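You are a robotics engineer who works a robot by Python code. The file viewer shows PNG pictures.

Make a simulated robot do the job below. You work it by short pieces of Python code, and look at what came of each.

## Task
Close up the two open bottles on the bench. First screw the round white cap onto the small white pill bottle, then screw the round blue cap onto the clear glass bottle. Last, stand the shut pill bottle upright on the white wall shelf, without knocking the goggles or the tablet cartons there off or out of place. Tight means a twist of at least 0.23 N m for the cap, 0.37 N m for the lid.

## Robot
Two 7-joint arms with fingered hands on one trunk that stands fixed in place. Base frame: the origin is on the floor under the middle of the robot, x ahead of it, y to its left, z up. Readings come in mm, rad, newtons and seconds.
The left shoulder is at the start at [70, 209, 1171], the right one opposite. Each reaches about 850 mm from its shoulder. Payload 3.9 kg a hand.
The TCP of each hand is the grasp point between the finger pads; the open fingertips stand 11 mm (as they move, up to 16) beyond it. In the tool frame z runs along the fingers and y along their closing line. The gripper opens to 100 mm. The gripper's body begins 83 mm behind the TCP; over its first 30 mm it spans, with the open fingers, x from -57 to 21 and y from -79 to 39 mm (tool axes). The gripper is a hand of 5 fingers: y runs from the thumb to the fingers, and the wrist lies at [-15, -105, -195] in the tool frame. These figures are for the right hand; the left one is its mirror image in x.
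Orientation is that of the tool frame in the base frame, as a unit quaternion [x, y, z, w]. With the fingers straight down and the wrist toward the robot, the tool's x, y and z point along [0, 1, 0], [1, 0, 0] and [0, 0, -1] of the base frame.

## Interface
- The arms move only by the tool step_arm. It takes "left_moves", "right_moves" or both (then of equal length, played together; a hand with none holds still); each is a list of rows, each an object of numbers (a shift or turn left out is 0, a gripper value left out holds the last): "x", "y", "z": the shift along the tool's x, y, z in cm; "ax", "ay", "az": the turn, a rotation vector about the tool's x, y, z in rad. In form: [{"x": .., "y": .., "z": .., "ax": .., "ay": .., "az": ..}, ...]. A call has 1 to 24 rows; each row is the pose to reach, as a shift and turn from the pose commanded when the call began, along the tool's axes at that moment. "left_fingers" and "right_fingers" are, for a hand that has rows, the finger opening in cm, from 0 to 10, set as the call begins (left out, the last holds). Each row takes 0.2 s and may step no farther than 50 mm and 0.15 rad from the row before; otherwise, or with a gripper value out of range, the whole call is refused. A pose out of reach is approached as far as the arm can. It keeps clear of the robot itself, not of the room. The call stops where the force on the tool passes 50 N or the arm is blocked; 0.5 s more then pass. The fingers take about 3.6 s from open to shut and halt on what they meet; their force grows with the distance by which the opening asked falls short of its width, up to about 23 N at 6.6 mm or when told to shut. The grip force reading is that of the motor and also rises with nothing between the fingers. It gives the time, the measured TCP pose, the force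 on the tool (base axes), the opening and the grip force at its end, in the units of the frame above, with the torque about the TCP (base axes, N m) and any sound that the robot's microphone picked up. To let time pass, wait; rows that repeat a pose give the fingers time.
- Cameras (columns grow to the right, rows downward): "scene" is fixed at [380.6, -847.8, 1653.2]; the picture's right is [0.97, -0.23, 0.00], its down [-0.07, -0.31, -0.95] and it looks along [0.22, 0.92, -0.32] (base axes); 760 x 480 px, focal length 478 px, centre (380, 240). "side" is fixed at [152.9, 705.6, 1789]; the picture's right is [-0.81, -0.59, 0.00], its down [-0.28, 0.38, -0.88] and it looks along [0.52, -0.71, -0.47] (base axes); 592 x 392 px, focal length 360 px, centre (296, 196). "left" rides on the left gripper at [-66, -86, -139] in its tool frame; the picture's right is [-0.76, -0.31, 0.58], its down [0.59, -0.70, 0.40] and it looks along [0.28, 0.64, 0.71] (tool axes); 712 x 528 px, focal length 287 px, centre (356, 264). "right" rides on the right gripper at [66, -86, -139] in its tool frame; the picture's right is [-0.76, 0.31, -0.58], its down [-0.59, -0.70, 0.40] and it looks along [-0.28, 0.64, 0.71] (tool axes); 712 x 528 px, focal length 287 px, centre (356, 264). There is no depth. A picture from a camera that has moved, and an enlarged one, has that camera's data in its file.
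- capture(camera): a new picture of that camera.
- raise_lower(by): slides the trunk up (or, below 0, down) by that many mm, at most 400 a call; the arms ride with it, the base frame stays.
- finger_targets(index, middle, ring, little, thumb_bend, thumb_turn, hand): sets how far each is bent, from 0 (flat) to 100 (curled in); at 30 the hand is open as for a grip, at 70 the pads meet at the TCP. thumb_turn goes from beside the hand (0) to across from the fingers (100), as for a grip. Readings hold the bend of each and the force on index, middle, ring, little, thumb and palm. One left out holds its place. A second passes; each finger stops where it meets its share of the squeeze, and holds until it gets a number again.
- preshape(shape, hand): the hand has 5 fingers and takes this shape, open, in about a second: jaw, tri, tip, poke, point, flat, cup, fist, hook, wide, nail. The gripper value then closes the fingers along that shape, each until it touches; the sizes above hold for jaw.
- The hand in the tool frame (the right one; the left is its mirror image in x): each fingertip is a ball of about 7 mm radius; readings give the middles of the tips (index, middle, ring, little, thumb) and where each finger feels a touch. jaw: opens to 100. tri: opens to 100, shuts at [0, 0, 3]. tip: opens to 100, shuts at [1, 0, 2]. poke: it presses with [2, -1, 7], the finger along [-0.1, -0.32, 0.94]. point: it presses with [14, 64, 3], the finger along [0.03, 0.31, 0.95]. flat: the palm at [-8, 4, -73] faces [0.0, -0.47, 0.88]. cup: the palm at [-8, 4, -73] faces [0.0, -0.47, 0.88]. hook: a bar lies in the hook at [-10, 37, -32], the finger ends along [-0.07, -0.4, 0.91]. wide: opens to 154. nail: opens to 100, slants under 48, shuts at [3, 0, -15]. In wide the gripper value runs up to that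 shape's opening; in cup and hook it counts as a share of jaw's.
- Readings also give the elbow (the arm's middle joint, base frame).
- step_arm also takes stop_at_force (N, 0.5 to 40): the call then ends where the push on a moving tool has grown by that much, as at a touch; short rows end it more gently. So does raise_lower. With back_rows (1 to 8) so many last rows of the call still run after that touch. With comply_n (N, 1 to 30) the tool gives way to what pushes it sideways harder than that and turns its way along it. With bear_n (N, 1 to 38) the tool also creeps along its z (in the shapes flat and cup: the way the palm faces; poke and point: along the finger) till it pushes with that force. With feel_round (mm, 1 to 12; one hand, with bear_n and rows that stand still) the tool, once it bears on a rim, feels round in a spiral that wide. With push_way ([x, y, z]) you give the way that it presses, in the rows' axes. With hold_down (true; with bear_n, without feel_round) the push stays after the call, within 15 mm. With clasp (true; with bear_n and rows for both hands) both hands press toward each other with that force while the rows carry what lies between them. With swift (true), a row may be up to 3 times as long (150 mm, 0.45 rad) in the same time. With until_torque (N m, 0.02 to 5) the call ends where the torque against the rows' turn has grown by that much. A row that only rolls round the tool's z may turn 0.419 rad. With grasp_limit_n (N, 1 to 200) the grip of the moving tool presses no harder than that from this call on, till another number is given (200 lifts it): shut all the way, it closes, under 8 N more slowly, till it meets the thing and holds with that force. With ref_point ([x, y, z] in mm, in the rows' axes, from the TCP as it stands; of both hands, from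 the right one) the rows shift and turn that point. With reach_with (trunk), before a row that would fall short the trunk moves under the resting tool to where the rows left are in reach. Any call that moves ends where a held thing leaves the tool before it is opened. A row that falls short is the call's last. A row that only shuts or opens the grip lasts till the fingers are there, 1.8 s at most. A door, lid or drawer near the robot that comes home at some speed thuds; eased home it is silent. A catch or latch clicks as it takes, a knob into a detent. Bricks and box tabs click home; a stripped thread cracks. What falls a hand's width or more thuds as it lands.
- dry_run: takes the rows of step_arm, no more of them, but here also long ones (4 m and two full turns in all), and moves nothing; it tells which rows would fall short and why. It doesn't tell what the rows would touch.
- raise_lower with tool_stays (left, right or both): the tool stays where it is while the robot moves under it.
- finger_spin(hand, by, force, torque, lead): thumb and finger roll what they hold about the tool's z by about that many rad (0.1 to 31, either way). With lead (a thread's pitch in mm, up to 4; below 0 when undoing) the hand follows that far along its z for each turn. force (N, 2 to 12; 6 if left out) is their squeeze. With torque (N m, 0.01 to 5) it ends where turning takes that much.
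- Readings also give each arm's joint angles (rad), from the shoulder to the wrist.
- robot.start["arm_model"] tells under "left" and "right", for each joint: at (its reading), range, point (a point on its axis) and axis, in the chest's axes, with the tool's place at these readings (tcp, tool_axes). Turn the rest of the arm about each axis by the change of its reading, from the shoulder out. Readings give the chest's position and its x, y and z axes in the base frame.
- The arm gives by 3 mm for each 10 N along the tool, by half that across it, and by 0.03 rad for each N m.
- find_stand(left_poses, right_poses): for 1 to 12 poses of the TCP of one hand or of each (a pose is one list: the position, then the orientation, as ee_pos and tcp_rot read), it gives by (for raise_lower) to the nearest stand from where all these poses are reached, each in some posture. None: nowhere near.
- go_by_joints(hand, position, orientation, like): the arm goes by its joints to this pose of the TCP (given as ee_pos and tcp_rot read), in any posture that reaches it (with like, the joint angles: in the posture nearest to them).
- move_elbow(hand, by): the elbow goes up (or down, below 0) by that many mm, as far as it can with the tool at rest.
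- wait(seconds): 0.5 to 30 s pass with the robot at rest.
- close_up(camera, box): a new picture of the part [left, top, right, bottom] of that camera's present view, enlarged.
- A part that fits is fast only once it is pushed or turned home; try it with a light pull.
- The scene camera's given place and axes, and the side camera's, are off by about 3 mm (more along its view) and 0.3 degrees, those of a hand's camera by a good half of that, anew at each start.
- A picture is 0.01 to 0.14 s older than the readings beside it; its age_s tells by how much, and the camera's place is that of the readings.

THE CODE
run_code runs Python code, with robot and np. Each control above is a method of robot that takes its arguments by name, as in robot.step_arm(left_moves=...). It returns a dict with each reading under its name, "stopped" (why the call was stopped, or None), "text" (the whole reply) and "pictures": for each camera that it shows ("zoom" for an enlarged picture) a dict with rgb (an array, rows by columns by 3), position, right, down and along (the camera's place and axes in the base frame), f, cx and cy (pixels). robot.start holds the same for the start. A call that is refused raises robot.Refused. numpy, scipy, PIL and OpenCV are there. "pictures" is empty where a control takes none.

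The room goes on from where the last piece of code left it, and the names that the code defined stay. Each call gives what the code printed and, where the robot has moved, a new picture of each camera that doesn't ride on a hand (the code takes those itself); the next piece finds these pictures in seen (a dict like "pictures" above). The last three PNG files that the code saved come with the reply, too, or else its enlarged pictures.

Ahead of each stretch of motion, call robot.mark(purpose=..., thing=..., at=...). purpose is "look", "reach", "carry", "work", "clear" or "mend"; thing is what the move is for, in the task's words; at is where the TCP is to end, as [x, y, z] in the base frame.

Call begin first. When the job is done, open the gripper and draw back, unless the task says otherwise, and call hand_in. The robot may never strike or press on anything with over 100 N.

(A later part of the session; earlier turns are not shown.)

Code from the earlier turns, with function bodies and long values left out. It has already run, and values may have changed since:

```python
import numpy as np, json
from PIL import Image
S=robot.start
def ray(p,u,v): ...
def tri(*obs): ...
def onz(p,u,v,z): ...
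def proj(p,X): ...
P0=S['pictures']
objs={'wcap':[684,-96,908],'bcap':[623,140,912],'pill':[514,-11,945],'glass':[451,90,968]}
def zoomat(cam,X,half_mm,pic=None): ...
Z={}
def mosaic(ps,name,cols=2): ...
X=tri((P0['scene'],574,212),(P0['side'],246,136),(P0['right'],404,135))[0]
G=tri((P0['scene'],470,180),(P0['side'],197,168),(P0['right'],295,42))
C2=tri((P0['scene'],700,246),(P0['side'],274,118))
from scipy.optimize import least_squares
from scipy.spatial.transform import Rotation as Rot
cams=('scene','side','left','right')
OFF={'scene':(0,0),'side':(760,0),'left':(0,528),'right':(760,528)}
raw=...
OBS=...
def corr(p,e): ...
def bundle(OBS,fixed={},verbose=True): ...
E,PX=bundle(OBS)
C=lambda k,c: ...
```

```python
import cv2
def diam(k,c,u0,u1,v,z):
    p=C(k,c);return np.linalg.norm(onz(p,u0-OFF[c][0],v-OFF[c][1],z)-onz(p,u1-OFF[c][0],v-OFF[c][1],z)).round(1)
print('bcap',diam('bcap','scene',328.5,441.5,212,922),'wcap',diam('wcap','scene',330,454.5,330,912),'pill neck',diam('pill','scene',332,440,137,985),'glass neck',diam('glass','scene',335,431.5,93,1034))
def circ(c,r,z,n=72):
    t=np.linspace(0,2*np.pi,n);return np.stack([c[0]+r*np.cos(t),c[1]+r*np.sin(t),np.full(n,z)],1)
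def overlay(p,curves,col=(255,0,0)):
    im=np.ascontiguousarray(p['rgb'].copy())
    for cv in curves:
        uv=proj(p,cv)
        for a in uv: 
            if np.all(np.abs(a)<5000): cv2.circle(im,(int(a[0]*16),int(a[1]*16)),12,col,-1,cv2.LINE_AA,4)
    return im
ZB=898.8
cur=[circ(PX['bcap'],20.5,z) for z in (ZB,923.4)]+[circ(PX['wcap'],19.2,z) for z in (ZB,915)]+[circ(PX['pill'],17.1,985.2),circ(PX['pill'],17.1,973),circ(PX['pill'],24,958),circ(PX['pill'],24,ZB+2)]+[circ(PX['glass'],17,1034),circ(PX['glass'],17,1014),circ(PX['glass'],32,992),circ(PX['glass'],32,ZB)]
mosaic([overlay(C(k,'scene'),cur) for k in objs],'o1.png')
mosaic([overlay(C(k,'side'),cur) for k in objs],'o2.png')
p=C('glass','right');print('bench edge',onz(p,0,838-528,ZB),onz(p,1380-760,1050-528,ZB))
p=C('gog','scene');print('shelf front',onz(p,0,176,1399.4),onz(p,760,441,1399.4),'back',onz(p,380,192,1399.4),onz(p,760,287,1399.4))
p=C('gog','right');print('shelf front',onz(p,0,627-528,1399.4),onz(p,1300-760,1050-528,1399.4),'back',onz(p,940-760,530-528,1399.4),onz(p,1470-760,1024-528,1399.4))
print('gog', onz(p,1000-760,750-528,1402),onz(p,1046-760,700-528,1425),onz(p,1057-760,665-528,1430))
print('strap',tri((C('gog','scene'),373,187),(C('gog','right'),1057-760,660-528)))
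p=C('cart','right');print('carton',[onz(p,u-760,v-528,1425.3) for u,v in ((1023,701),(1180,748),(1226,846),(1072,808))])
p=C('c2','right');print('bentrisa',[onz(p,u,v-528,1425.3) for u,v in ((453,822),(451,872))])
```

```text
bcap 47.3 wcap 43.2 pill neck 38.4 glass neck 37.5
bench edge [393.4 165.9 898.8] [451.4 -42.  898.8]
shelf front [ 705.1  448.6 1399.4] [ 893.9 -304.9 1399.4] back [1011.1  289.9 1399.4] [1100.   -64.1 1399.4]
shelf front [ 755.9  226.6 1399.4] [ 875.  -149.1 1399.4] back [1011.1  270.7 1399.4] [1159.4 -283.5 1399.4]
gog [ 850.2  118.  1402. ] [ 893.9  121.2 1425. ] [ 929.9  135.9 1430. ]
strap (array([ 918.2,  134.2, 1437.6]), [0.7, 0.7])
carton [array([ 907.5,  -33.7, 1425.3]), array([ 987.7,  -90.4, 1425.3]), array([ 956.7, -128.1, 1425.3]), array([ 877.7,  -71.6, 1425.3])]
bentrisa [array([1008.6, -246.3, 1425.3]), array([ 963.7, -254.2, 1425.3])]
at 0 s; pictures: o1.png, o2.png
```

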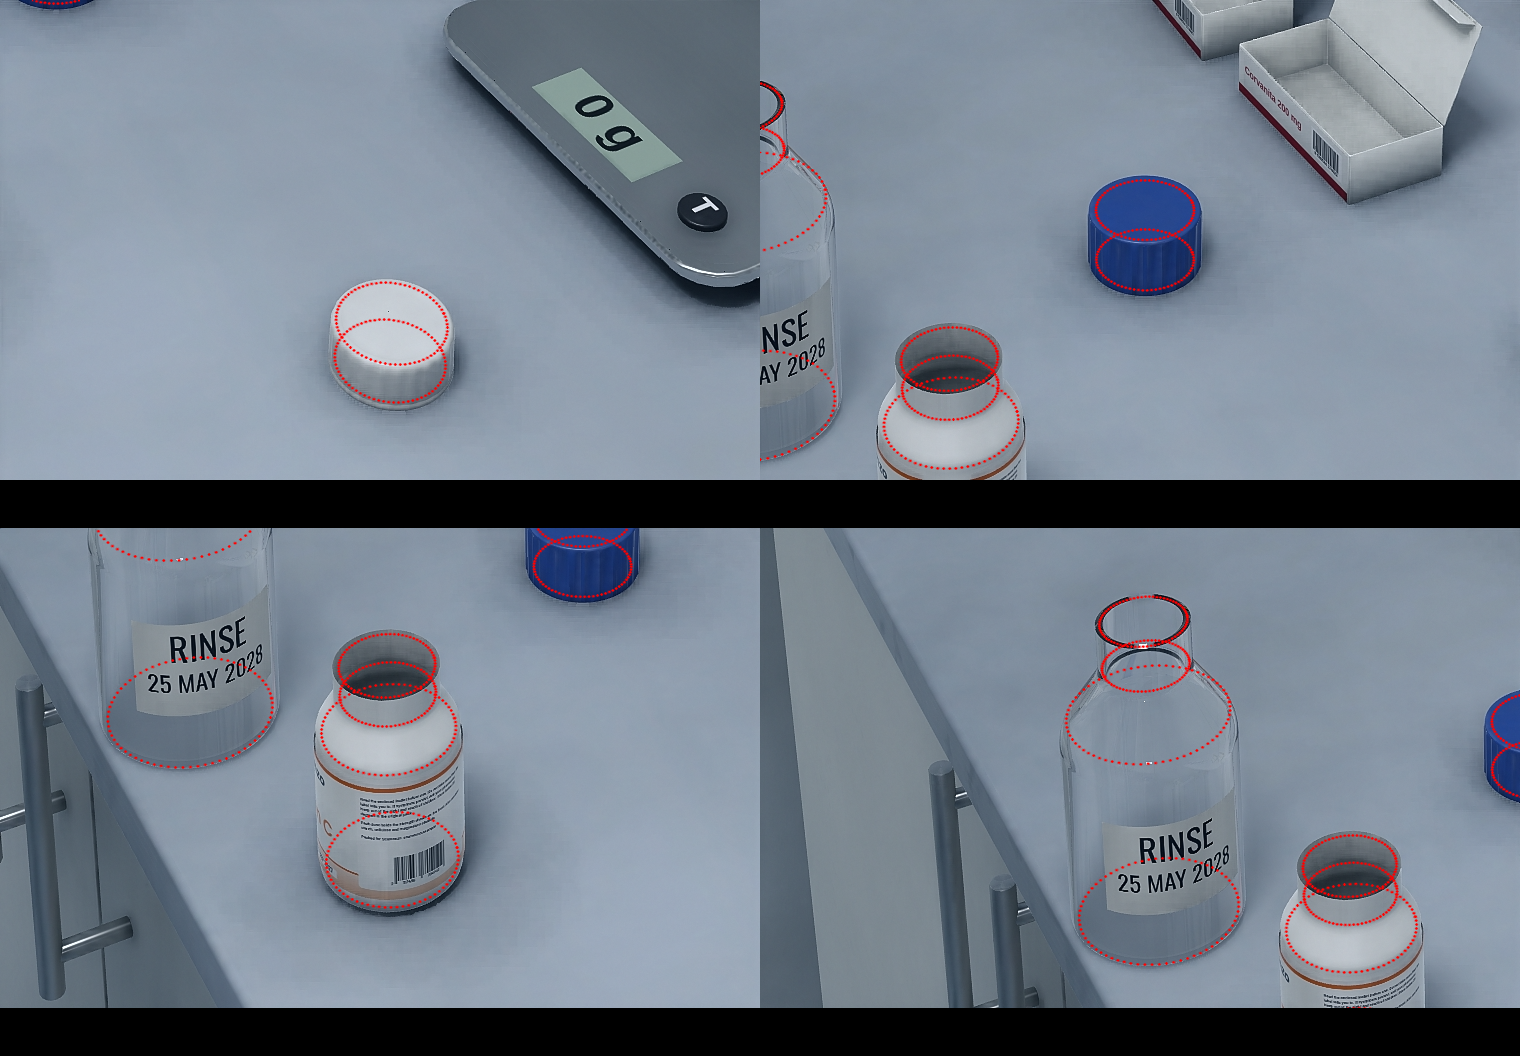

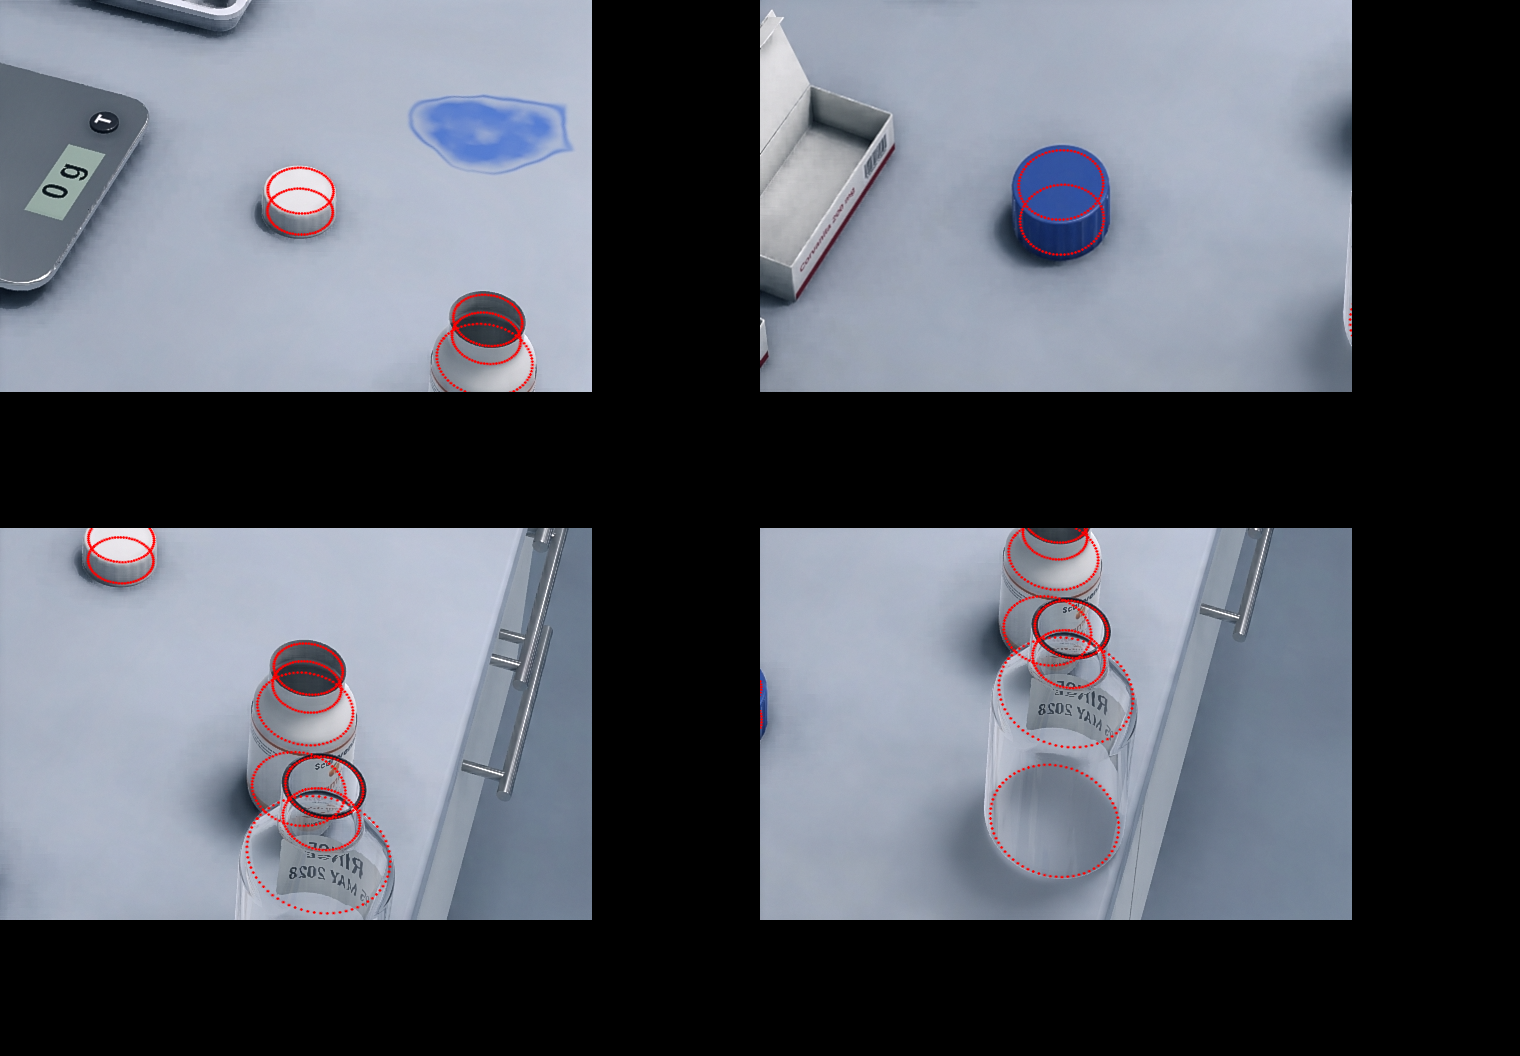

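```python
for c in ('scene','side'): Z['gap',c]=zoomat(c,[790,380,1410],190)
for c in ('scene','side'): Z['hand',c]=zoomat(c,[389,188,1620] if c=='side' else [350,-100,1620],130)
mosaic([Z['gap','scene'],Z['gap','side'],Z['hand','scene'],Z['hand','side']],'m_gap.png')
p=corr(P0['side'],E['side'])
for n,uv in dict(edge1=(30,328),edge2=(200,199),edge3=(326,103),ear1=(100,238),ear2=(113,228),ear3=(55,268),gogL=(205,189),gogL2=(182,187),strap=(157,190),binder=(28,332)).items(): print(n,onz(p,*uv,1399.4))
```

```text
edge1 [ 651.2  641.1 1399.4]
edge2 [ 750.2  261.4 1399.4]
edge3 [ 990.1 -650.9 1399.4]
ear1 [ 782.4  474.1 1399.4]
ear2 [ 795.2  441.3 1399.4]
ear3 [ 757.9  563.8 1399.4]
gogL [ 779.2  221.5 1399.4]
gogL2 [ 831.7  247.1 1399.4]
strap [ 866.5  292.1 1399.4]
binder [ 645.8  645.6 1399.4]
at 0 s; pictures: m_gap.png
```

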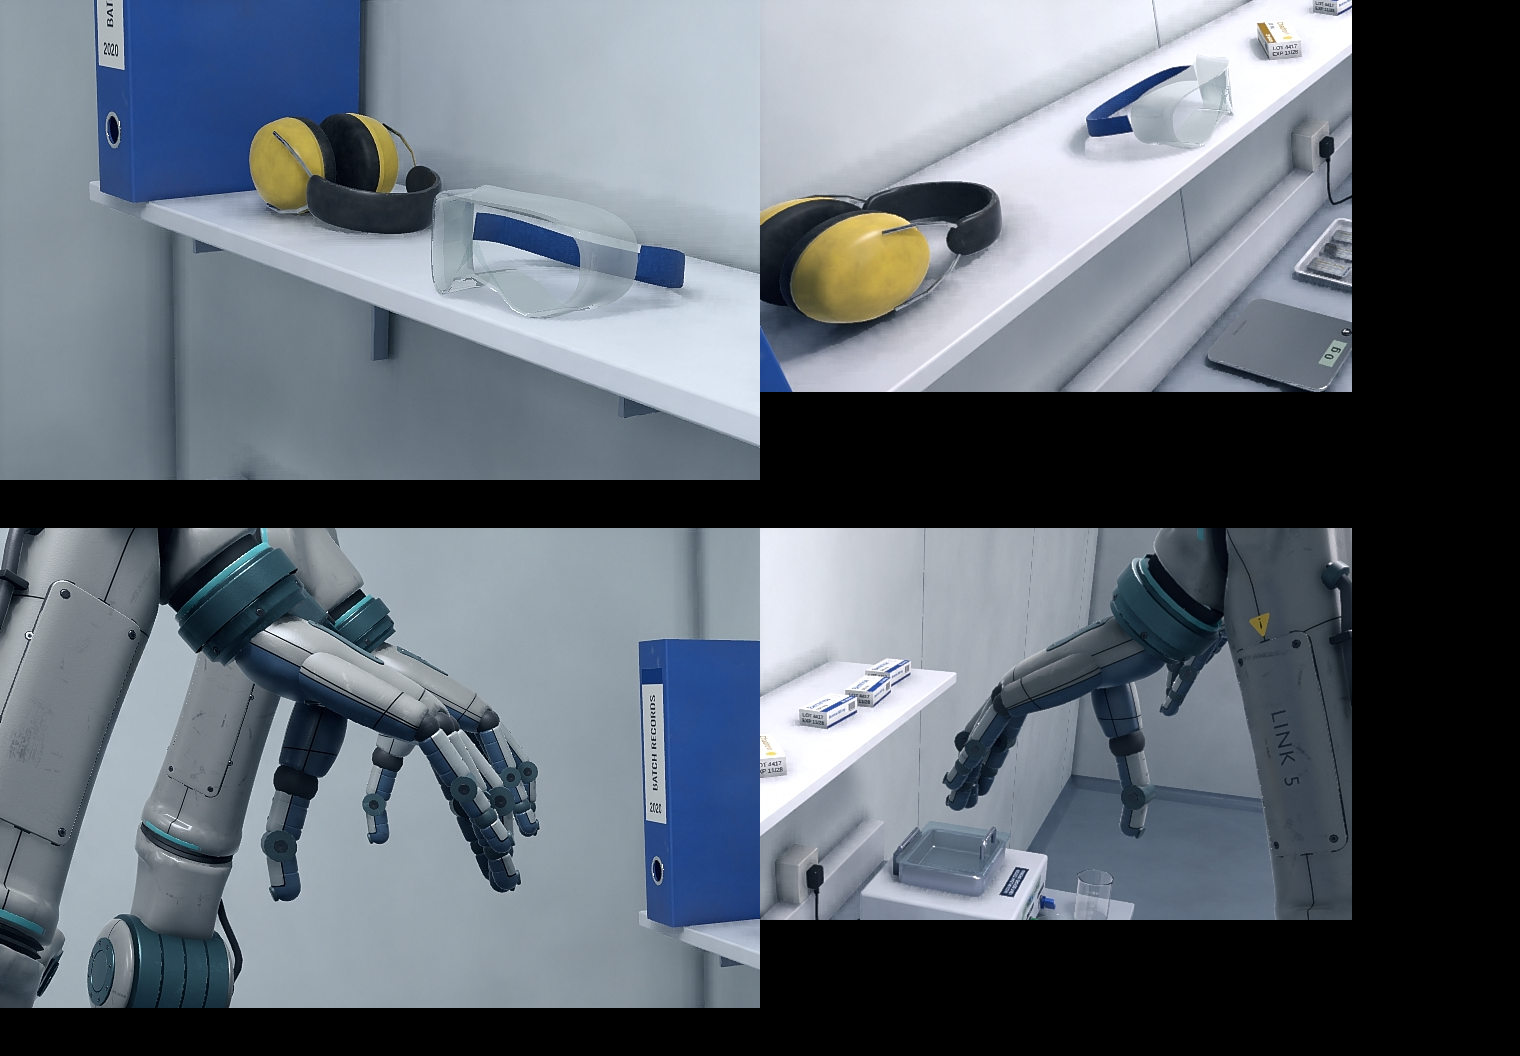

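```python
AM=S['arm_model']
def fk(h,q,chest=np.array([0,0,1171.])):
    m=AM[h];R=np.eye(3);t=np.zeros(3);pts=[];axs=[]
    for i in range(7):
        p=np.array(m['point'][i]);a=np.array(m['axis'][i]);a=a/np.linalg.norm(a)
        pts.append(R@p+t+chest);axs.append(R@a)
        Ri=Rot.from_rotvec(a*(q[i]-m['at'][i])).as_matrix()
        t=R@(p-Ri@p)+t;R=R@Ri
    T=Rot.from_matrix(np.array(m['tool_axes']).T).as_matrix()
    return R@np.array(m['tcp'])+t+chest,R@T,np.array(pts),np.array(axs)
def ik(h,p,R,q0,chest=np.array([0,0,1171.]),it=60):
    q=np.array(q0,float);lo,hi=np.array(AM[h]['range']).T
    for _ in range(it):
        x,Rx,pts,axs=fk(h,q,chest)
        e=np.r_[(p-x)/300,Rot.from_matrix(R@Rx.T).as_rotvec()]
        if np.linalg.norm(e)<1e-4:break
        J=np.vstack([np.cross(axs,x-pts).T/300,axs.T])
        dq=J.T@np.linalg.solve(J@J.T+1e-3*np.eye(6),e)
        free=~(((q+dq)>hi)|((q+dq)<lo))
        if not free.all():
            J=J*free;dq=J.T@np.linalg.solve(J@J.T+1e-3*np.eye(6),e)
        q=np.clip(q+dq*min(1,.2/np.abs(dq).max()),lo,hi)
    return q,np.linalg.norm(e),pts
def top(psi):
    a=np.radians(psi);return np.array([[-np.sin(a),np.cos(a),0],[np.cos(a),np.sin(a),0],[0,0,-1]]).T
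def side(hand,h,th):
    a=np.radians(h);t=np.radians(th)
    z=np.array([np.cos(a)*np.cos(t),np.sin(a)*np.cos(t),-np.sin(t)]);y=np.array([-np.sin(a),np.cos(a),0])*(1 if hand=='left' else -1)
    return np.stack([np.cross(y,z),y,z],1)
Q=lambda R:list(map(float,Rot.from_matrix(R).as_quat()))
CMD={h:(np.array(S[h+'_ee_pos'],float),Rot.from_quat(S[h+'_tcp_rot']).as_matrix()) for h in('left','right')}
def rows(h,poses,base=None):
    p0,R0=base or CMD[h];out=[]
    for p,R in poses:
        d=R0.T@(np.array(p,float)-p0)/10;r=Rot.from_matrix(R0.T@R).as_rotvec()
        out.append(dict(zip(('x','y','z','ax','ay','az'),map(float,np.r_[d,r]))))
    return out
pose=lambda p,R:list(map(float,p))+Q(R)
print('pill',robot.find_stand(left_poses=[pose([513,-9,945],side('left',10,20))])['text'])
for h in (-90,-60,-20,10,25):
    R=side('left',h,20)
    print('glass',h,robot.find_stand(left_poses=[pose([450,90,950],R),pose(np.array([450,90,950])-65*R[:,2],R)])['text'])
for p in ([795,358,1447],[790,358,1475],[846,50,1447]):
  for th in (10,20):
    hd=np.degrees(np.arctan2(p[1]-209,p[0]-70))-29
    print('shelf',p,th,robot.find_stand(left_poses=[pose(p,side('left',hd,th))])['text'])
R=side('left',10,20)
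print(robot.dry_run(left_moves=rows('left',[([430,-25,1050],R),([440,-22,970],R),([513,-9,945],R)]),right_moves=rows('right',[([620,-100,1150],top(20)),([683,-95,1000],top(20)),([683,-95,916],top(20))]))['text'])
```

```text
pill by: 0.0
glass -90 by: 0.0
glass -60 by: -400.0
glass -20 by: -400.0
glass 10 by: 0.0
glass 25 by: 0.0
shelf [795, 358, 1447] 10 by: None
shelf [795, 358, 1447] 20 by: None
shelf [790, 358, 1475] 10 by: None
shelf [790, 358, 1475] 20 by: None
shelf [846, 50, 1447] 10 by: None
shelf [846, 50, 1447] 20 by: None
left hand would fall short: row 1, 2, 3 (row 1: joint 6, 7 at its end (1 is at the shoulder); short by 458.0 mm and 1.606 rad; another posture of the arm reaches the last pose; with reach_with the robot looks for a place from which the rows are in reach)
left fingertips at the last pose, as now bent (base frame): [[506.0, 47.0, 952.0], [504.0, 48.0, 934.0], [495.0, 48.0, 920.0], [471.0, 40.0, 913.0], [527.0, -64.0, 945.0]]
right fingertips at the last pose, as now bent (base frame): [[733.0, -71.0, 915.0], [740.0, -86.0, 911.0], [746.0, -102.0, 915.0], [748.0, -118.0, 936.0], [629.0, -115.0, 912.0]]
at 0 s; pictures: scene, side
```

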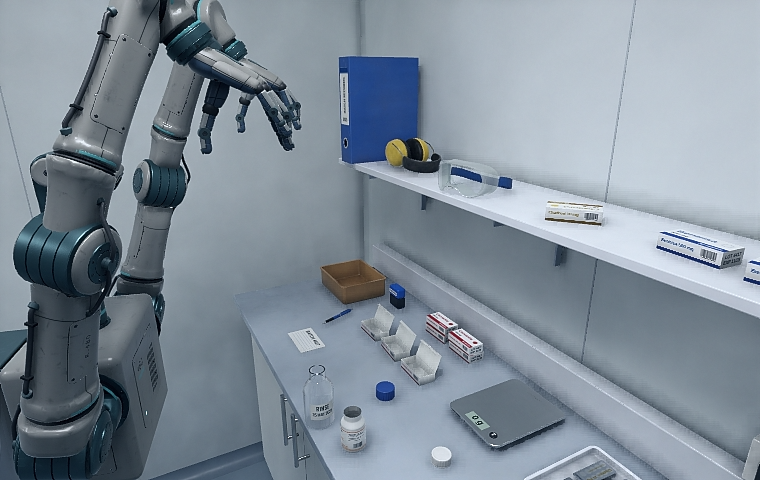

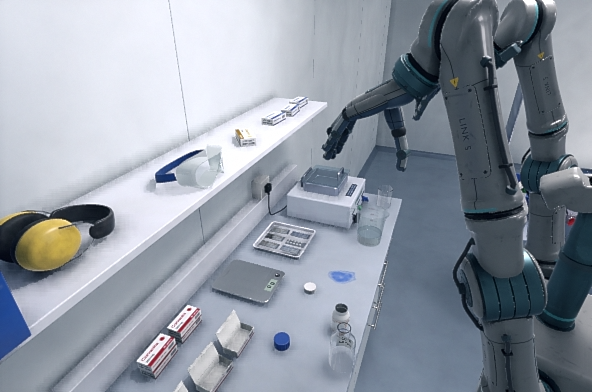

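```python
rng=np.random.default_rng(0)
def iks(h,p,R,chest=np.array([0,0,1171.]),n=30):
    lo,hi=np.array(AM[h]['range']).T;out=[]
    for _ in range(n):
        q,e,pts=ik(h,np.array(p,float),R,rng.uniform(lo,hi),chest,it=120)
        if e<1e-3: out.append((q,pts))
    return out
print(fk('left',np.zeros(7))[0].round(),fk('left',np.zeros(7))[1].round(2),fk('left',np.zeros(7))[2].round(),fk('left',np.zeros(7))[3].round(2))
p=[795,358,1447]
for q,pts in iks('left',p,side('left',-17,10))[:8]: print(q.round(2),pts[3].round(),pts[5].round())
for p in ([770,358,1450],[795,358,1450],[846,50,1455]):
  for th in (0,10,20):
    print(p,th,[(hd,robot.find_stand(left_poses=[pose(p,side('left',hd,th))])['text'][4:]) for hd in (-50,-40,-30,-15,0)])
```

```text
[ 37. 194. 327.] [[-0.   0.8 -0.6]
 [ 1.   0.   0. ]
 [ 0.  -0.6 -0.8]] [[  70.  140. 1171.]
 [  70.  209. 1171.]
 [  70.  209. 1085.]
 [  40.  209.  883.]
 [  70.  209.  775.]
 [  70.  209.  546.]
 [  70.  209.  491.]] [[ 0.   -1.    0.  ]
 [ 1.    0.   -0.  ]
 [ 0.   -0.    1.  ]
 [-0.    1.    0.  ]
 [ 0.   -0.    1.  ]
 [ 0.   -0.87  0.5 ]
 [ 0.   -0.    1.  ]]
code8:23: RuntimeWarning: divide by zero encountered in scalar divide
  q=np.clip(q+dq*min(1,.2/np.abs(dq).max()),lo,hi)
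[ 1.74  0.46  2.5   0.82 -0.04  1.21 -1.62] [ 328.  322. 1239.] [ 578.  314. 1466.]
[ 2.32 -0.21 -1.04  0.82 -2.07  0.51 -2.18] [ 291.  175. 1356.] [ 578.  314. 1466.]
[ 1.86  0.56  2.14  0.82  0.22  1.15 -1.47] [ 312.  341. 1260.] [ 578.  314. 1466.]
[ 2.35 -0.19 -0.96  0.82 -2.17  0.48 -2.14] [ 286.  179. 1361.] [ 578.  314. 1466.]
[ 2.21  0.61  1.3   0.82  0.8   0.93 -1.17] [ 277.  350. 1316.] [ 578.  314. 1466.]
[ 2.47  0.44  0.57  0.82  1.42  0.65 -1.  ] [ 255.  318. 1365.] [ 578.  314. 1466.]
[ 2.51  0.39  0.43  0.82 -1.26 -0.59  2.46] [ 253.  306. 1373.] [ 578.  314. 1466.]
[ 2.52  0.03 -0.36  0.82  0.02 -0.34  1.8 ] [ 261.  227. 1388.] [ 578.  314. 1466.]
[770, 358, 1450] 0 [(-50, 'None'), (-40, '0.0'), (-30, '0.0'), (-15, '0.0'), (0, '0.0')]
[770, 358, 1450] 10 [(-50, 'None'), (-40, 'None'), (-30, '0.0'), (-15, '0.0'), (0, '0.0')]
[770, 358, 1450] 20 [(-50, 'None'), (-40, 'None'), (-30, 'None'), (-15, 'None'), (0, 'None')]
[795, 358, 1450] 0 [(-50, 'None'), (-40, 'None'), (-30, '0.0'), (-15, '0.0'), (0, '0.0')]
[795, 358, 1450] 10 [(-50, 'None'), (-40, 'None'), (-30, 'None'), (-15, 'None'), (0, 'None')]
[795, 358, 1450] 20 [(-50, 'None'), (-40, 'None'), (-30, 'None'), (-15, 'None'), (0, 'None')]
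[846, 50, 1455] 0 [(-50, 'None'), (-40, 'None'), (-30, 'None'), (-15, 'None'), (0, 'None')]
[846, 50, 1455] 10 [(-50, 'None'), (-40, 'None'), (-30, 'None'), (-15, 'None'), (0, 'None')]
[846, 50, 1455] 20 [(-50, 'None'), (-40, 'None'), (-30, 'None'), (-15, 'None'), (0, 'None')]
at 0 s; pictures: scene, side
```

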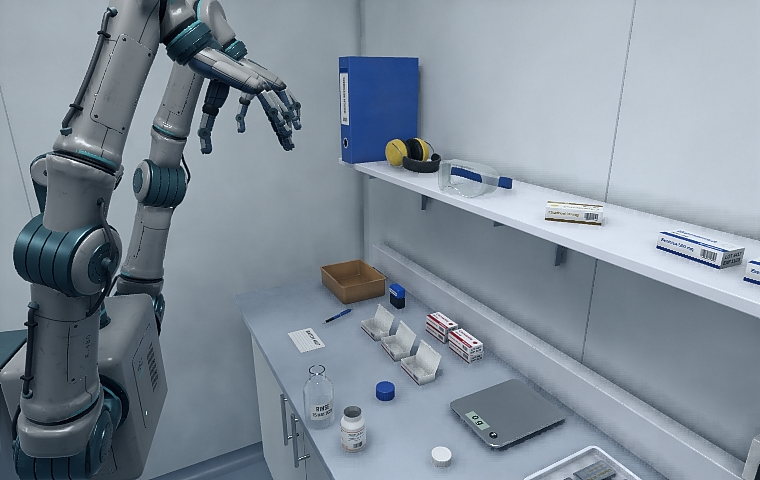

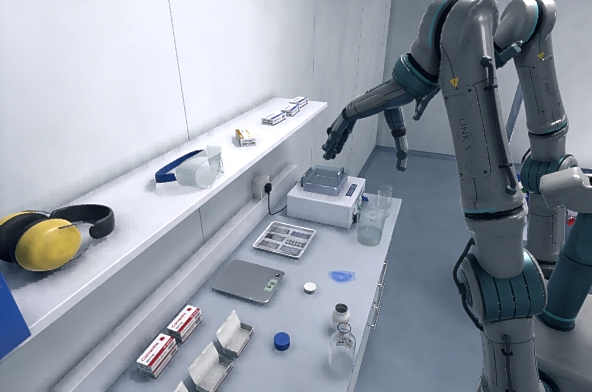

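```python
import warnings;warnings.filterwarnings('ignore')
def show(h,name,p,R,n=60):
    sols=iks(h,p,R,n=n);print(h,name,len(sols))
    seenk={}
    for q,pts in sols:
        if q[2]>0 and q[1]<1.7: seenk.setdefault((q[5]>0,round(q[2]/0.5)),(q,pts))
    for k in sorted(seenk):
        q,pts=seenk[k];print('   ',q.round(2),pts[3].round(),pts[5].round())
show('left','pill side',[513,-9,948],side('left',10,12))
show('left','glass side 10',[450,90,955],side('left',10,15))
show('left','glass side -90',[450,90,955],side('left',-90,15))
show('left','shelf',[780,355,1450],side('left',-17,12))
show('right','pill side 70',[513,-9,948],side('right',70,15))
show('right','glass side 50',[450,90,955],side('right',50,15))
for psi in (120,60,0,-60): show('right','top %d'%psi,[513,-9,985],top(psi))
for psi in (60,0,-60,-120): show('left','top %d'%psi,[513,-9,985],top(psi))
```

```text
0. -146.  974.]
    [ 0.35 -0.13  2.1   1.56 -2.28  2.55 -1.38] [181. 145. 911.] [ 340. -146.  974.]
    [ 0.15 -0.28  2.28  1.56 -2.27  2.17 -1.15] [128. 108. 906.] [ 340. -146.  974.]
left glass side 10 9
    [ 2.07 -0.24  0.72  2.06 -0.88 -2.36 -1.01] [ 322.  120. 1282.] [279. -47. 991.]
    [ 1.96 -0.13  0.77  2.06 -0.78 -2.64 -0.83] [ 340.  151. 1258.] [279. -47. 991.]
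    [ 0.04  0.12  2.2   2.06  2.7  -2.41 -2.75] [100. 219. 883.] [279. -47. 991.]
    [ 2.04 -0.21  0.73  2.06  0.43  2.43  0.32] [ 328.  128. 1276.] [279. -47. 991.]
    [ 1.91 -0.08  0.8   2.06 -0.05  2.82 -0.06] [ 347.  166. 1245.] [279. -47. 991.]
    [-0.17 -0.07  2.34  2.06 -2.22  2.01 -1.22] [ 41. 169. 886.] [279. -47. 991.]
left glass side -90 9
    [ 1.44  1.44  1.1   2.21  1.08 -0.29 -1.5 ] [ 131.  491. 1150.] [345. 282. 991.]
    [ 0.58  1.44  2.    2.21  0.7  -0.21 -1.23] [ 115.  491. 1125.] [345. 282. 991.]
    [ 0.18  1.4   2.42  2.21  0.31 -0.18 -0.89] [ 104.  489. 1108.] [345. 282. 991.]
    [ 0.89  1.45  1.68  2.21 -2.4   0.24  1.67] [ 121.  491. 1134.] [345. 282. 991.]
left shelf 24
    [ 2.6   0.3   0.21  0.9  -1.02 -0.54  2.37] [ 236.  289. 1394.] [ 564.  311. 1476.]
    [ 2.59  0.34  0.29  0.9  -1.11 -0.57  2.4 ] [ 237.  298. 1390.] [ 564.  311. 1476.]
    [ 1.88  0.6   2.11  0.9  -2.23 -1.23  2.32] [ 305.  351. 1262.] [ 564.  311. 1476.]
    [ 2.43  0.57  0.89  0.9   1.11  0.85 -1.09] [ 251.  345. 1351.] [ 564.  311. 1476.]
    [ 2.17  0.66  1.48  0.9   0.66  1.06 -1.27] [ 275.  361. 1307.] [ 564.  311. 1476.]
    [ 1.85  0.59  2.18  0.9   0.18  1.25 -1.53] [ 309.  348. 1257.] [ 564.  311. 1476.]
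    [ 1.73  0.48  2.52  0.9  -0.07  1.31 -1.69] [ 326.  328. 1236.] [ 564.  311. 1476.]
right pill side 70 8
    [ 1.9   0.73  0.59  2.2   2.82 -1.1  -2.22] [ 291. -389. 1220.] [ 348. -154.  984.]
    [ 1.17  1.05  1.37  2.2   2.79 -0.78 -2.86] [ 222. -445. 1100.] [ 348. -154.  984.]
    [ 2.1   0.38  0.34  2.2  -0.93  1.33  0.58] [ 318. -308. 1283.] [ 348. -154.  984.]
    [ 1.53  0.97  0.99  2.2  -0.84  0.89  0.07] [ 252. -433. 1148.] [ 348. -154.  984.]
    [ 1.23  1.05  1.3   2.2  -0.77  0.79 -0.09] [ 227. -444. 1108.] [ 348. -154.  984.]
right glass side 50 5
    [ 1.55  0.3   0.98  2.22 -2.54 -2.09 -2.09] [ 352. -269. 1149.] [246.  10. 991.]
    [ 2.04 -0.15  0.71  2.22 -0.32  1.99  0.25] [ 332. -147. 1278.] [246.  10. 991.]
    [ 1.37  0.4   1.11  2.22 -0.93  2.05 -0.52] [ 338. -295. 1103.] [246.  10. 991.]
    [-0.26  0.09  2.33  2.22 -1.17  0.94 -1.26] [  15. -213.  887.] [246.  10. 991.]
right top 120 22
    [ 2.21  0.2   0.58  1.37  0.44 -1.34 -1.46] [ 314. -249. 1321.] [ 579.  -93. 1180.]
    [ 1.9   0.46  1.12  1.37 -0.14 -1.45 -1.07] [ 330. -312. 1246.] [ 579.  -93. 1180.]
    [ 1.51  0.52  1.68  1.37 -0.5  -1.72 -0.74] [ 335. -326. 1159.] [ 579.  -93. 1180.]
    [ 1.27  0.45  2.04  1.37 -0.65 -1.97 -0.54] [ 332. -311. 1103.] [ 579.  -93. 1180.]
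    [ 1.05  0.29  2.41  1.37 -0.75 -2.32 -0.31] [ 325. -273. 1049.] [ 579.  -93. 1180.]
    [ 2.36 -0.25  0.06  1.37 -2.82  1.56  0.45] [ 288. -134. 1347.] [ 579.  -93. 1180.]
    [2.17 0.25 0.67 1.37 2.72 1.34 0.99] [ 318. -263. 1311.] [ 579.  -93. 1180.]
    [1.98 0.42 0.99 1.37 2.31 1.4  1.19] [ 327. -303. 1265.] [ 579.  -93. 1180.]
    [1.65 0.52 1.49 1.37 1.79 1.61 1.34] [ 334. -326. 1189.] [ 579.  -93. 1180.]
    [1.32 0.48 1.95 1.37 1.3  1.9  1.33] [ 333. -317. 1116.] [ 579.  -93. 1180.]
right top 60 28
    [ 2.4   0.44  0.63  1.89 -0.5  -0.41 -0.31] [ 270. -316. 1352.] [ 473. -108. 1180.]
    [ 2.19  0.63  0.88  1.89 -0.95 -0.61  0.08] [ 282. -359. 1299.] [ 473. -108. 1180.]
    [ 1.45  0.79  1.73  1.89 -1.33 -1.2   0.38] [ 293. -392. 1149.] [ 473. -108. 1180.]
    [ 1.08  0.68  2.16  1.89 -1.42 -1.52  0.44] [ 289. -370. 1072.] [ 473. -108. 1180.]
    [ 0.82  0.48  2.47  1.89 -1.5  -1.82  0.48] [ 280. -326. 1009.] [ 473. -108. 1180.]
    [ 2.68 -0.34  0.09  1.89 -2.    0.81  1.1 ] [ 217. -109. 1400.] [ 473. -108. 1180.]
    [2.46 0.35 0.54 1.89 2.77 0.37 2.38] [ 264. -293. 1369.] [ 473. -108. 1180.]
    [2.26 0.58 0.8  1.89 2.   0.55 2.86] [ 279. -349. 1315.] [ 473. -108. 1180.]
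    [1.12 0.7  2.11 1.89 0.87 1.48 2.72] [ 290. -374. 1081.] [ 473. -108. 1180.]
right top 0 11
    [ 2.62  0.04  0.59  2.02 -1.36 -0.64  1.9 ] [ 235. -204. 1409.] [ 408.  -24. 1180.]
    [ 2.16  0.48  1.03  2.02 -1.54 -1.28  1.99] [ 301. -319. 1306.] [ 408.  -24. 1180.]
    [ 1.45  0.61  1.72  2.02 -1.66 -1.89  1.98] [ 322. -349. 1145.] [ 408.  -24. 1180.]
    [ 1.28  0.58  1.88  2.02 -1.69 -2.02  1.96] [ 319. -342. 1107.] [ 408.  -24. 1180.]
    [ 2.71 -0.11  0.51  2.02  1.65  0.46 -1.56] [ 213. -164. 1419.] [ 408.  -24. 1180.]
    [ 0.7   0.21  2.44  2.02 -0.76  2.48  2.95] [ 272. -249.  967.] [ 408.  -24. 1180.]
right top -60 4
    [ 2.56 -0.34  0.56  1.64 -0.44 -1.3   2.53] [ 237.  -99. 1380.] [ 447.   75. 1180.]
    [ 2.35 -0.08  0.79  1.64 -0.7  -1.61  2.81] [ 288. -165. 1357.] [ 447.   75. 1180.]
    [ 1.68  0.25  1.48  1.64 -0.83 -2.62 -2.85] [ 355. -250. 1200.] [ 447.   75. 1180.]
    [ 1.63  0.25  1.54  1.64 -0.    2.73 -1.99] [ 356. -251. 1187.] [ 447.   75. 1180.]
left top 60 10
    [ 2.49 -0.3   0.63  1.58 -0.49 -1.41  2.62] [ 252.  106. 1372.] [ 447.  -93. 1180.]
    [ 1.6   0.19  1.56  1.58 -0.75 -2.8  -2.72] [ 358.  234. 1180.] [ 447.  -93. 1180.]
    [ 2.45 -0.25  0.68  1.58  1.76  1.46 -1.31] [ 262.  118. 1368.] [ 448.  -93. 1180.]
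    [ 2.19 -0.    0.96  1.58  1.21  1.84 -1.34] [ 315.  183. 1324.] [ 447.  -93. 1180.]
left top 0 11
    [ 2.76 -0.25  0.49  1.98 -1.05 -0.37  1.68] [ 198.  125. 1417.] [ 408.    6. 1180.]
    [ 2.36  0.27  0.84  1.98 -1.46 -1.03  1.99] [ 283.  265. 1359.] [ 408.    6. 1180.]
    [ 1.79  0.54  1.39  1.98 -1.59 -1.64  2.02] [ 327.  332. 1222.] [ 408.    6. 1180.]
    [ 1.35  0.53  1.81  1.98 -1.68 -2.    2.  ] [ 328.  329. 1119.] [ 408.    6. 1180.]
    [ 2.69 -0.14  0.54  1.98  1.69  0.5  -1.58] [ 216.  155. 1415.] [ 408.    6. 1180.]
    [ 2.3   0.33  0.9   1.98  1.06  1.12 -1.75] [ 292.  279. 1343.] [ 408.    6. 1180.]
    [ 1.67  0.55  1.5   1.98  0.47  1.73 -2.19] [ 330.  335. 1196.] [ 408.    6. 1180.]
    [ 0.6   0.02  2.51  1.98 -1.01  2.52  2.77] [253. 196. 947.] [ 408.    6. 1180.]
left top -60 21
    [ 2.68 -0.34  0.14  1.87  1.52 -0.76 -1.59] [ 217.  110. 1400.] [ 473.   90. 1180.]
    [ 2.35  0.43  0.7   1.87 -0.64 -0.44 -0.15] [ 278.  313. 1343.] [ 473.   90. 1180.]
    [ 2.01  0.67  1.1   1.87 -1.13 -0.76  0.26] [ 296.  366. 1261.] [ 473.   90. 1180.]
    [ 1.48  0.74  1.7   1.87 -1.35 -1.19  0.42] [ 303.  380. 1153.] [ 473.   90. 1180.]
    [ 1.41  0.73  1.78  1.87 -1.37 -1.24  0.43] [ 302.  379. 1139.] [ 473.   90. 1180.]
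    [ 0.87  0.47  2.4   1.87 -1.52 -1.78  0.5 ] [ 288.  321. 1017.] [ 473.   90. 1180.]
    [ 2.66 -0.23  0.2   1.87 -2.11  0.65  1.24] [ 225.  138. 1405.] [ 473.   90. 1180.]
    [2.4  0.37 0.63 1.87 2.52 0.38 2.61] [ 273.  296. 1358.] [ 473.   90. 1180.]
    [2.12 0.61 0.97 1.87 1.76 0.66 2.99] [ 292.  354. 1287.] [ 473.   90. 1180.]
    [1.36 0.72 1.83 1.87 1.05 1.28 2.87] [ 302.  377. 1129.] [ 473.   90. 1180.]
    [0.89 0.48 2.38 1.87 0.54 1.76 2.55] [ 289.  325. 1021.] [ 473.   90. 1180.]
left top -120 17
    [ 2.35 -0.26  0.1   1.35  1.22 -1.53 -1.75] [ 289.  131. 1345.] [ 579.   75. 1180.]
    [ 2.29 -0.01  0.38  1.35  0.76 -1.38 -1.6 ] [ 306.  196. 1339.] [ 579.   75. 1180.]
    [ 1.86  0.42  1.17  1.35 -0.17 -1.44 -1.03] [ 335.  302. 1239.] [ 578.   75. 1180.]
    [ 1.51  0.47  1.68  1.35 -0.51 -1.71 -0.73] [ 340.  313. 1158.] [ 578.   75. 1180.]
    [ 1.18  0.36  2.18  1.35 -0.73 -2.08 -0.45] [ 334.  286. 1081.] [ 579.   75. 1180.]
    [ 2.35 -0.25  0.11  1.35 -2.83  1.52  0.51] [ 289.  134. 1345.] [ 579.   75. 1180.]
    [2.18 0.18 0.64 1.35 2.79 1.33 0.98] [ 319.  244. 1315.] [ 579.   75. 1180.]
    [2.09 0.28 0.8  1.35 2.57 1.34 1.1 ] [ 326.  269. 1293.] [ 579.   75. 1180.]
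    [1.57 0.47 1.59 1.35 1.68 1.65 1.37] [ 340.  314. 1172.] [ 579.   75. 1180.]
    [1.15 0.33 2.23 1.35 0.93 2.12 1.26] [ 333.  281. 1073.] [ 579.   75. 1180.]
at 0 s; pictures: none, as the robot has not moved
```

```python
RL=side('left',-128,12)
show('left','pill side',[513,-9,949],RL,n=120)
show('left','glass side',[450,90,955],RL,n=120)
from scipy.spatial.transform import Slerp
def lin(a,b,n):
    s=Slerp([0,1],Rot.from_matrix([a[1],b[1]]))
    return [(np.array(a[0],float)*(1-t)+np.array(b[0],float)*t,s(t).as_matrix()) for t in np.linspace(0,1,n+1)[1:]]
def follow(h,q,poses,every=4,chest=np.array([0,0,1171.])):
    for i,(p,R) in enumerate(poses):
        q,e,pts=ik(h,p,R,q,chest)
        if i%every==every-1 or e>1e-3: print(i,np.round(p),q.round(2),pts[3].round(),pts[5].round(),'ERR' if e>1e-3 else '')
    return q
pre=np.array([513,-9,949])-70*RL[:,2]
pl=lin(CMD['left'],(pre+[0,40,120],RL),20)+lin((pre+[0,40,120],RL),(pre,RL),4)+lin((pre,RL),([513,-9,949],RL),4)
q=follow('left',S['left_joint angles'],pl)
print(robot.dry_run(left_moves=rows('left',[pl[19],pl[23],pl[27]]))['text'])
```

```text
left pill side 37
    [ 1.94  0.1   0.11  1.4   1.84 -1.61 -0.66] [ 349.  234. 1246.] [549. 208. 975.]
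    [ 1.76  0.53  0.66  1.4   1.05 -1.18 -0.6 ] [ 328.  338. 1196.] [549. 208. 975.]
    [ 1.69  0.59  0.78  1.4   0.89 -1.12 -0.54] [ 322.  351. 1180.] [549. 208. 975.]
    [ 1.17  0.76  1.59  1.4   0.06 -1.04 -0.1 ] [ 281.  385. 1082.] [549. 208. 975.]
    [ 0.84  0.69  2.09  1.4  -0.36 -1.15  0.18] [ 257.  372. 1022.] [549. 208. 975.]
    [ 0.69  0.6   2.32  1.4  -0.54 -1.26  0.32] [245. 355. 992.] [549. 209. 975.]
    [ 1.69  0.59  0.79  1.4  -2.86  1.12  1.99] [ 322.  352. 1180.] [549. 209. 975.]
    [1.23 0.76 1.5  1.4  2.72 1.03 2.44] [ 286.  385. 1092.] [549. 209. 975.]
    [0.98 0.74 1.86 1.4  2.38 1.09 2.61] [ 268.  381. 1049.] [549. 209. 975.]
    [0.59 0.5  2.53 1.4  1.66 1.39 2.79] [235. 332. 967.] [549. 209. 975.]
left glass side 38
    [ 2.05  0.6   0.21  1.65  1.29 -1.43 -0.73] [ 298.  366. 1256.] [486. 307. 981.]
    [ 1.82  0.94  0.67  1.65  0.72 -1.19 -0.53] [ 255.  431. 1194.] [486. 307. 981.]
    [ 1.53  1.07  1.08  1.65  0.4  -1.14 -0.34] [ 230.  449. 1150.] [486. 307. 981.]
    [ 1.04  1.11  1.7   1.65  0.06 -1.16 -0.1 ] [ 204.  454. 1097.] [486. 308. 981.]
    [ 0.75  1.07  2.06  1.65 -0.12 -1.21  0.06] [ 190.  449. 1063.] [486. 307. 981.]
    [ 0.58  1.01  2.29  1.65 -0.25 -1.26  0.16] [ 181.  441. 1038.] [486. 307. 981.]
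    [ 2.04  0.63  0.24  1.65 -2.7   1.4   1.62] [ 295.  373. 1252.] [486. 308. 981.]
    [ 1.97  0.78  0.41  1.65 -2.85  1.29  1.77] [ 277.  402. 1229.] [486. 308. 981.]
    [1.06 1.11 1.68 1.65 2.58 1.15 2.41] [ 205.  454. 1098.] [486. 308. 981.]
    [0.72 1.06 2.1  1.65 2.33 1.22 2.55] [ 189.  448. 1059.] [486. 308. 981.]
3 [ 422.  168. 1466.] [2.56 0.67 1.71 1.16 0.94 2.52 2.91] [ 201.  365. 1377.] [ 336.  237. 1659.] 
7 [ 455.  147. 1370.] [1.76 0.68 2.57 1.49 0.57 2.63 3.  ] [ 294.  378. 1240.] [ 398.  275. 1545.] ERR
8 [ 464.  142. 1347.] [1.71 0.68 2.57 1.46 0.66 2.56 3.  ] [ 298.  378. 1228.] [ 425.  282. 1526.] ERR
9 [ 472.  137. 1323.] [1.64 0.69 2.57 1.42 0.76 2.47 3.  ] [ 300.  379. 1213.] [ 454.  291. 1501.] ERR
10 [ 480.  132. 1299.] [1.57 0.7  2.57 1.4  0.88 2.37 3.  ] [ 301.  382. 1196.] [ 482.  301. 1470.] ERR
11 [ 489.  126. 1275.] [1.49 0.71 2.57 1.39 1.01 2.26 3.  ] [ 300.  385. 1177.] [ 507.  311. 1433.] ERR
12 [ 497.  121. 1251.] [1.39 0.73 2.57 1.38 1.15 2.13 3.  ] [ 296.  390. 1156.] [ 528.  319. 1391.] ERR
13 [ 505.  116. 1227.] [1.29 0.75 2.57 1.4  1.29 2.   3.  ] [ 289.  394. 1134.] [ 544.  325. 1346.] ERR
14 [ 514.  111. 1203.] [1.19 0.77 2.57 1.42 1.42 1.88 3.  ] [ 281.  398. 1113.] [ 554.  327. 1301.] ERR
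15 [ 522.  106. 1179.] [1.1  0.78 2.57 1.44 1.53 1.77 3.  ] [ 274.  400. 1094.] [ 560.  325. 1258.] ERR
16 [ 530.  101. 1155.] [1.01 0.78 2.57 1.45 1.61 1.68 3.  ] [ 267.  399. 1077.] [ 564.  320. 1219.] ERR
17 [ 539.   95. 1131.] [0.94 0.76 2.57 1.45 1.67 1.61 3.  ] [ 263.  395. 1062.] [ 567.  313. 1184.] ERR
19 [ 555.   85. 1084.] [0.87 0.66 2.55 1.3  1.75 1.62 2.85] [ 269.  372. 1037.] [ 592.  302. 1109.] 
23 [555.  45. 964.] [0.75 0.53 2.48 1.17 1.73 1.54 2.65] [262. 340. 999.] [592. 262. 989.] 
27 [513.  -9. 949.] [0.61 0.53 2.48 1.4  1.71 1.36 2.79] [237. 337. 972.] [549. 209. 975.] 
left hand would fall short: row 1, 2, 3 (row 1: joint 3, 7 at its end (1 is at the shoulder); short by 312.0 mm and 0.925 rad; another posture of the arm reaches the last pose; with reach_with the robot looks for a place from which the rows are in reach)
left fingertips at the last pose, as now bent (base frame): [[556.0, -43.0, 956.0], [558.0, -44.0, 939.0], [563.0, -39.0, 923.0], [575.0, -18.0, 913.0], [466.0, 26.0, 949.0]]
at 0 s; pictures: scene, side
```

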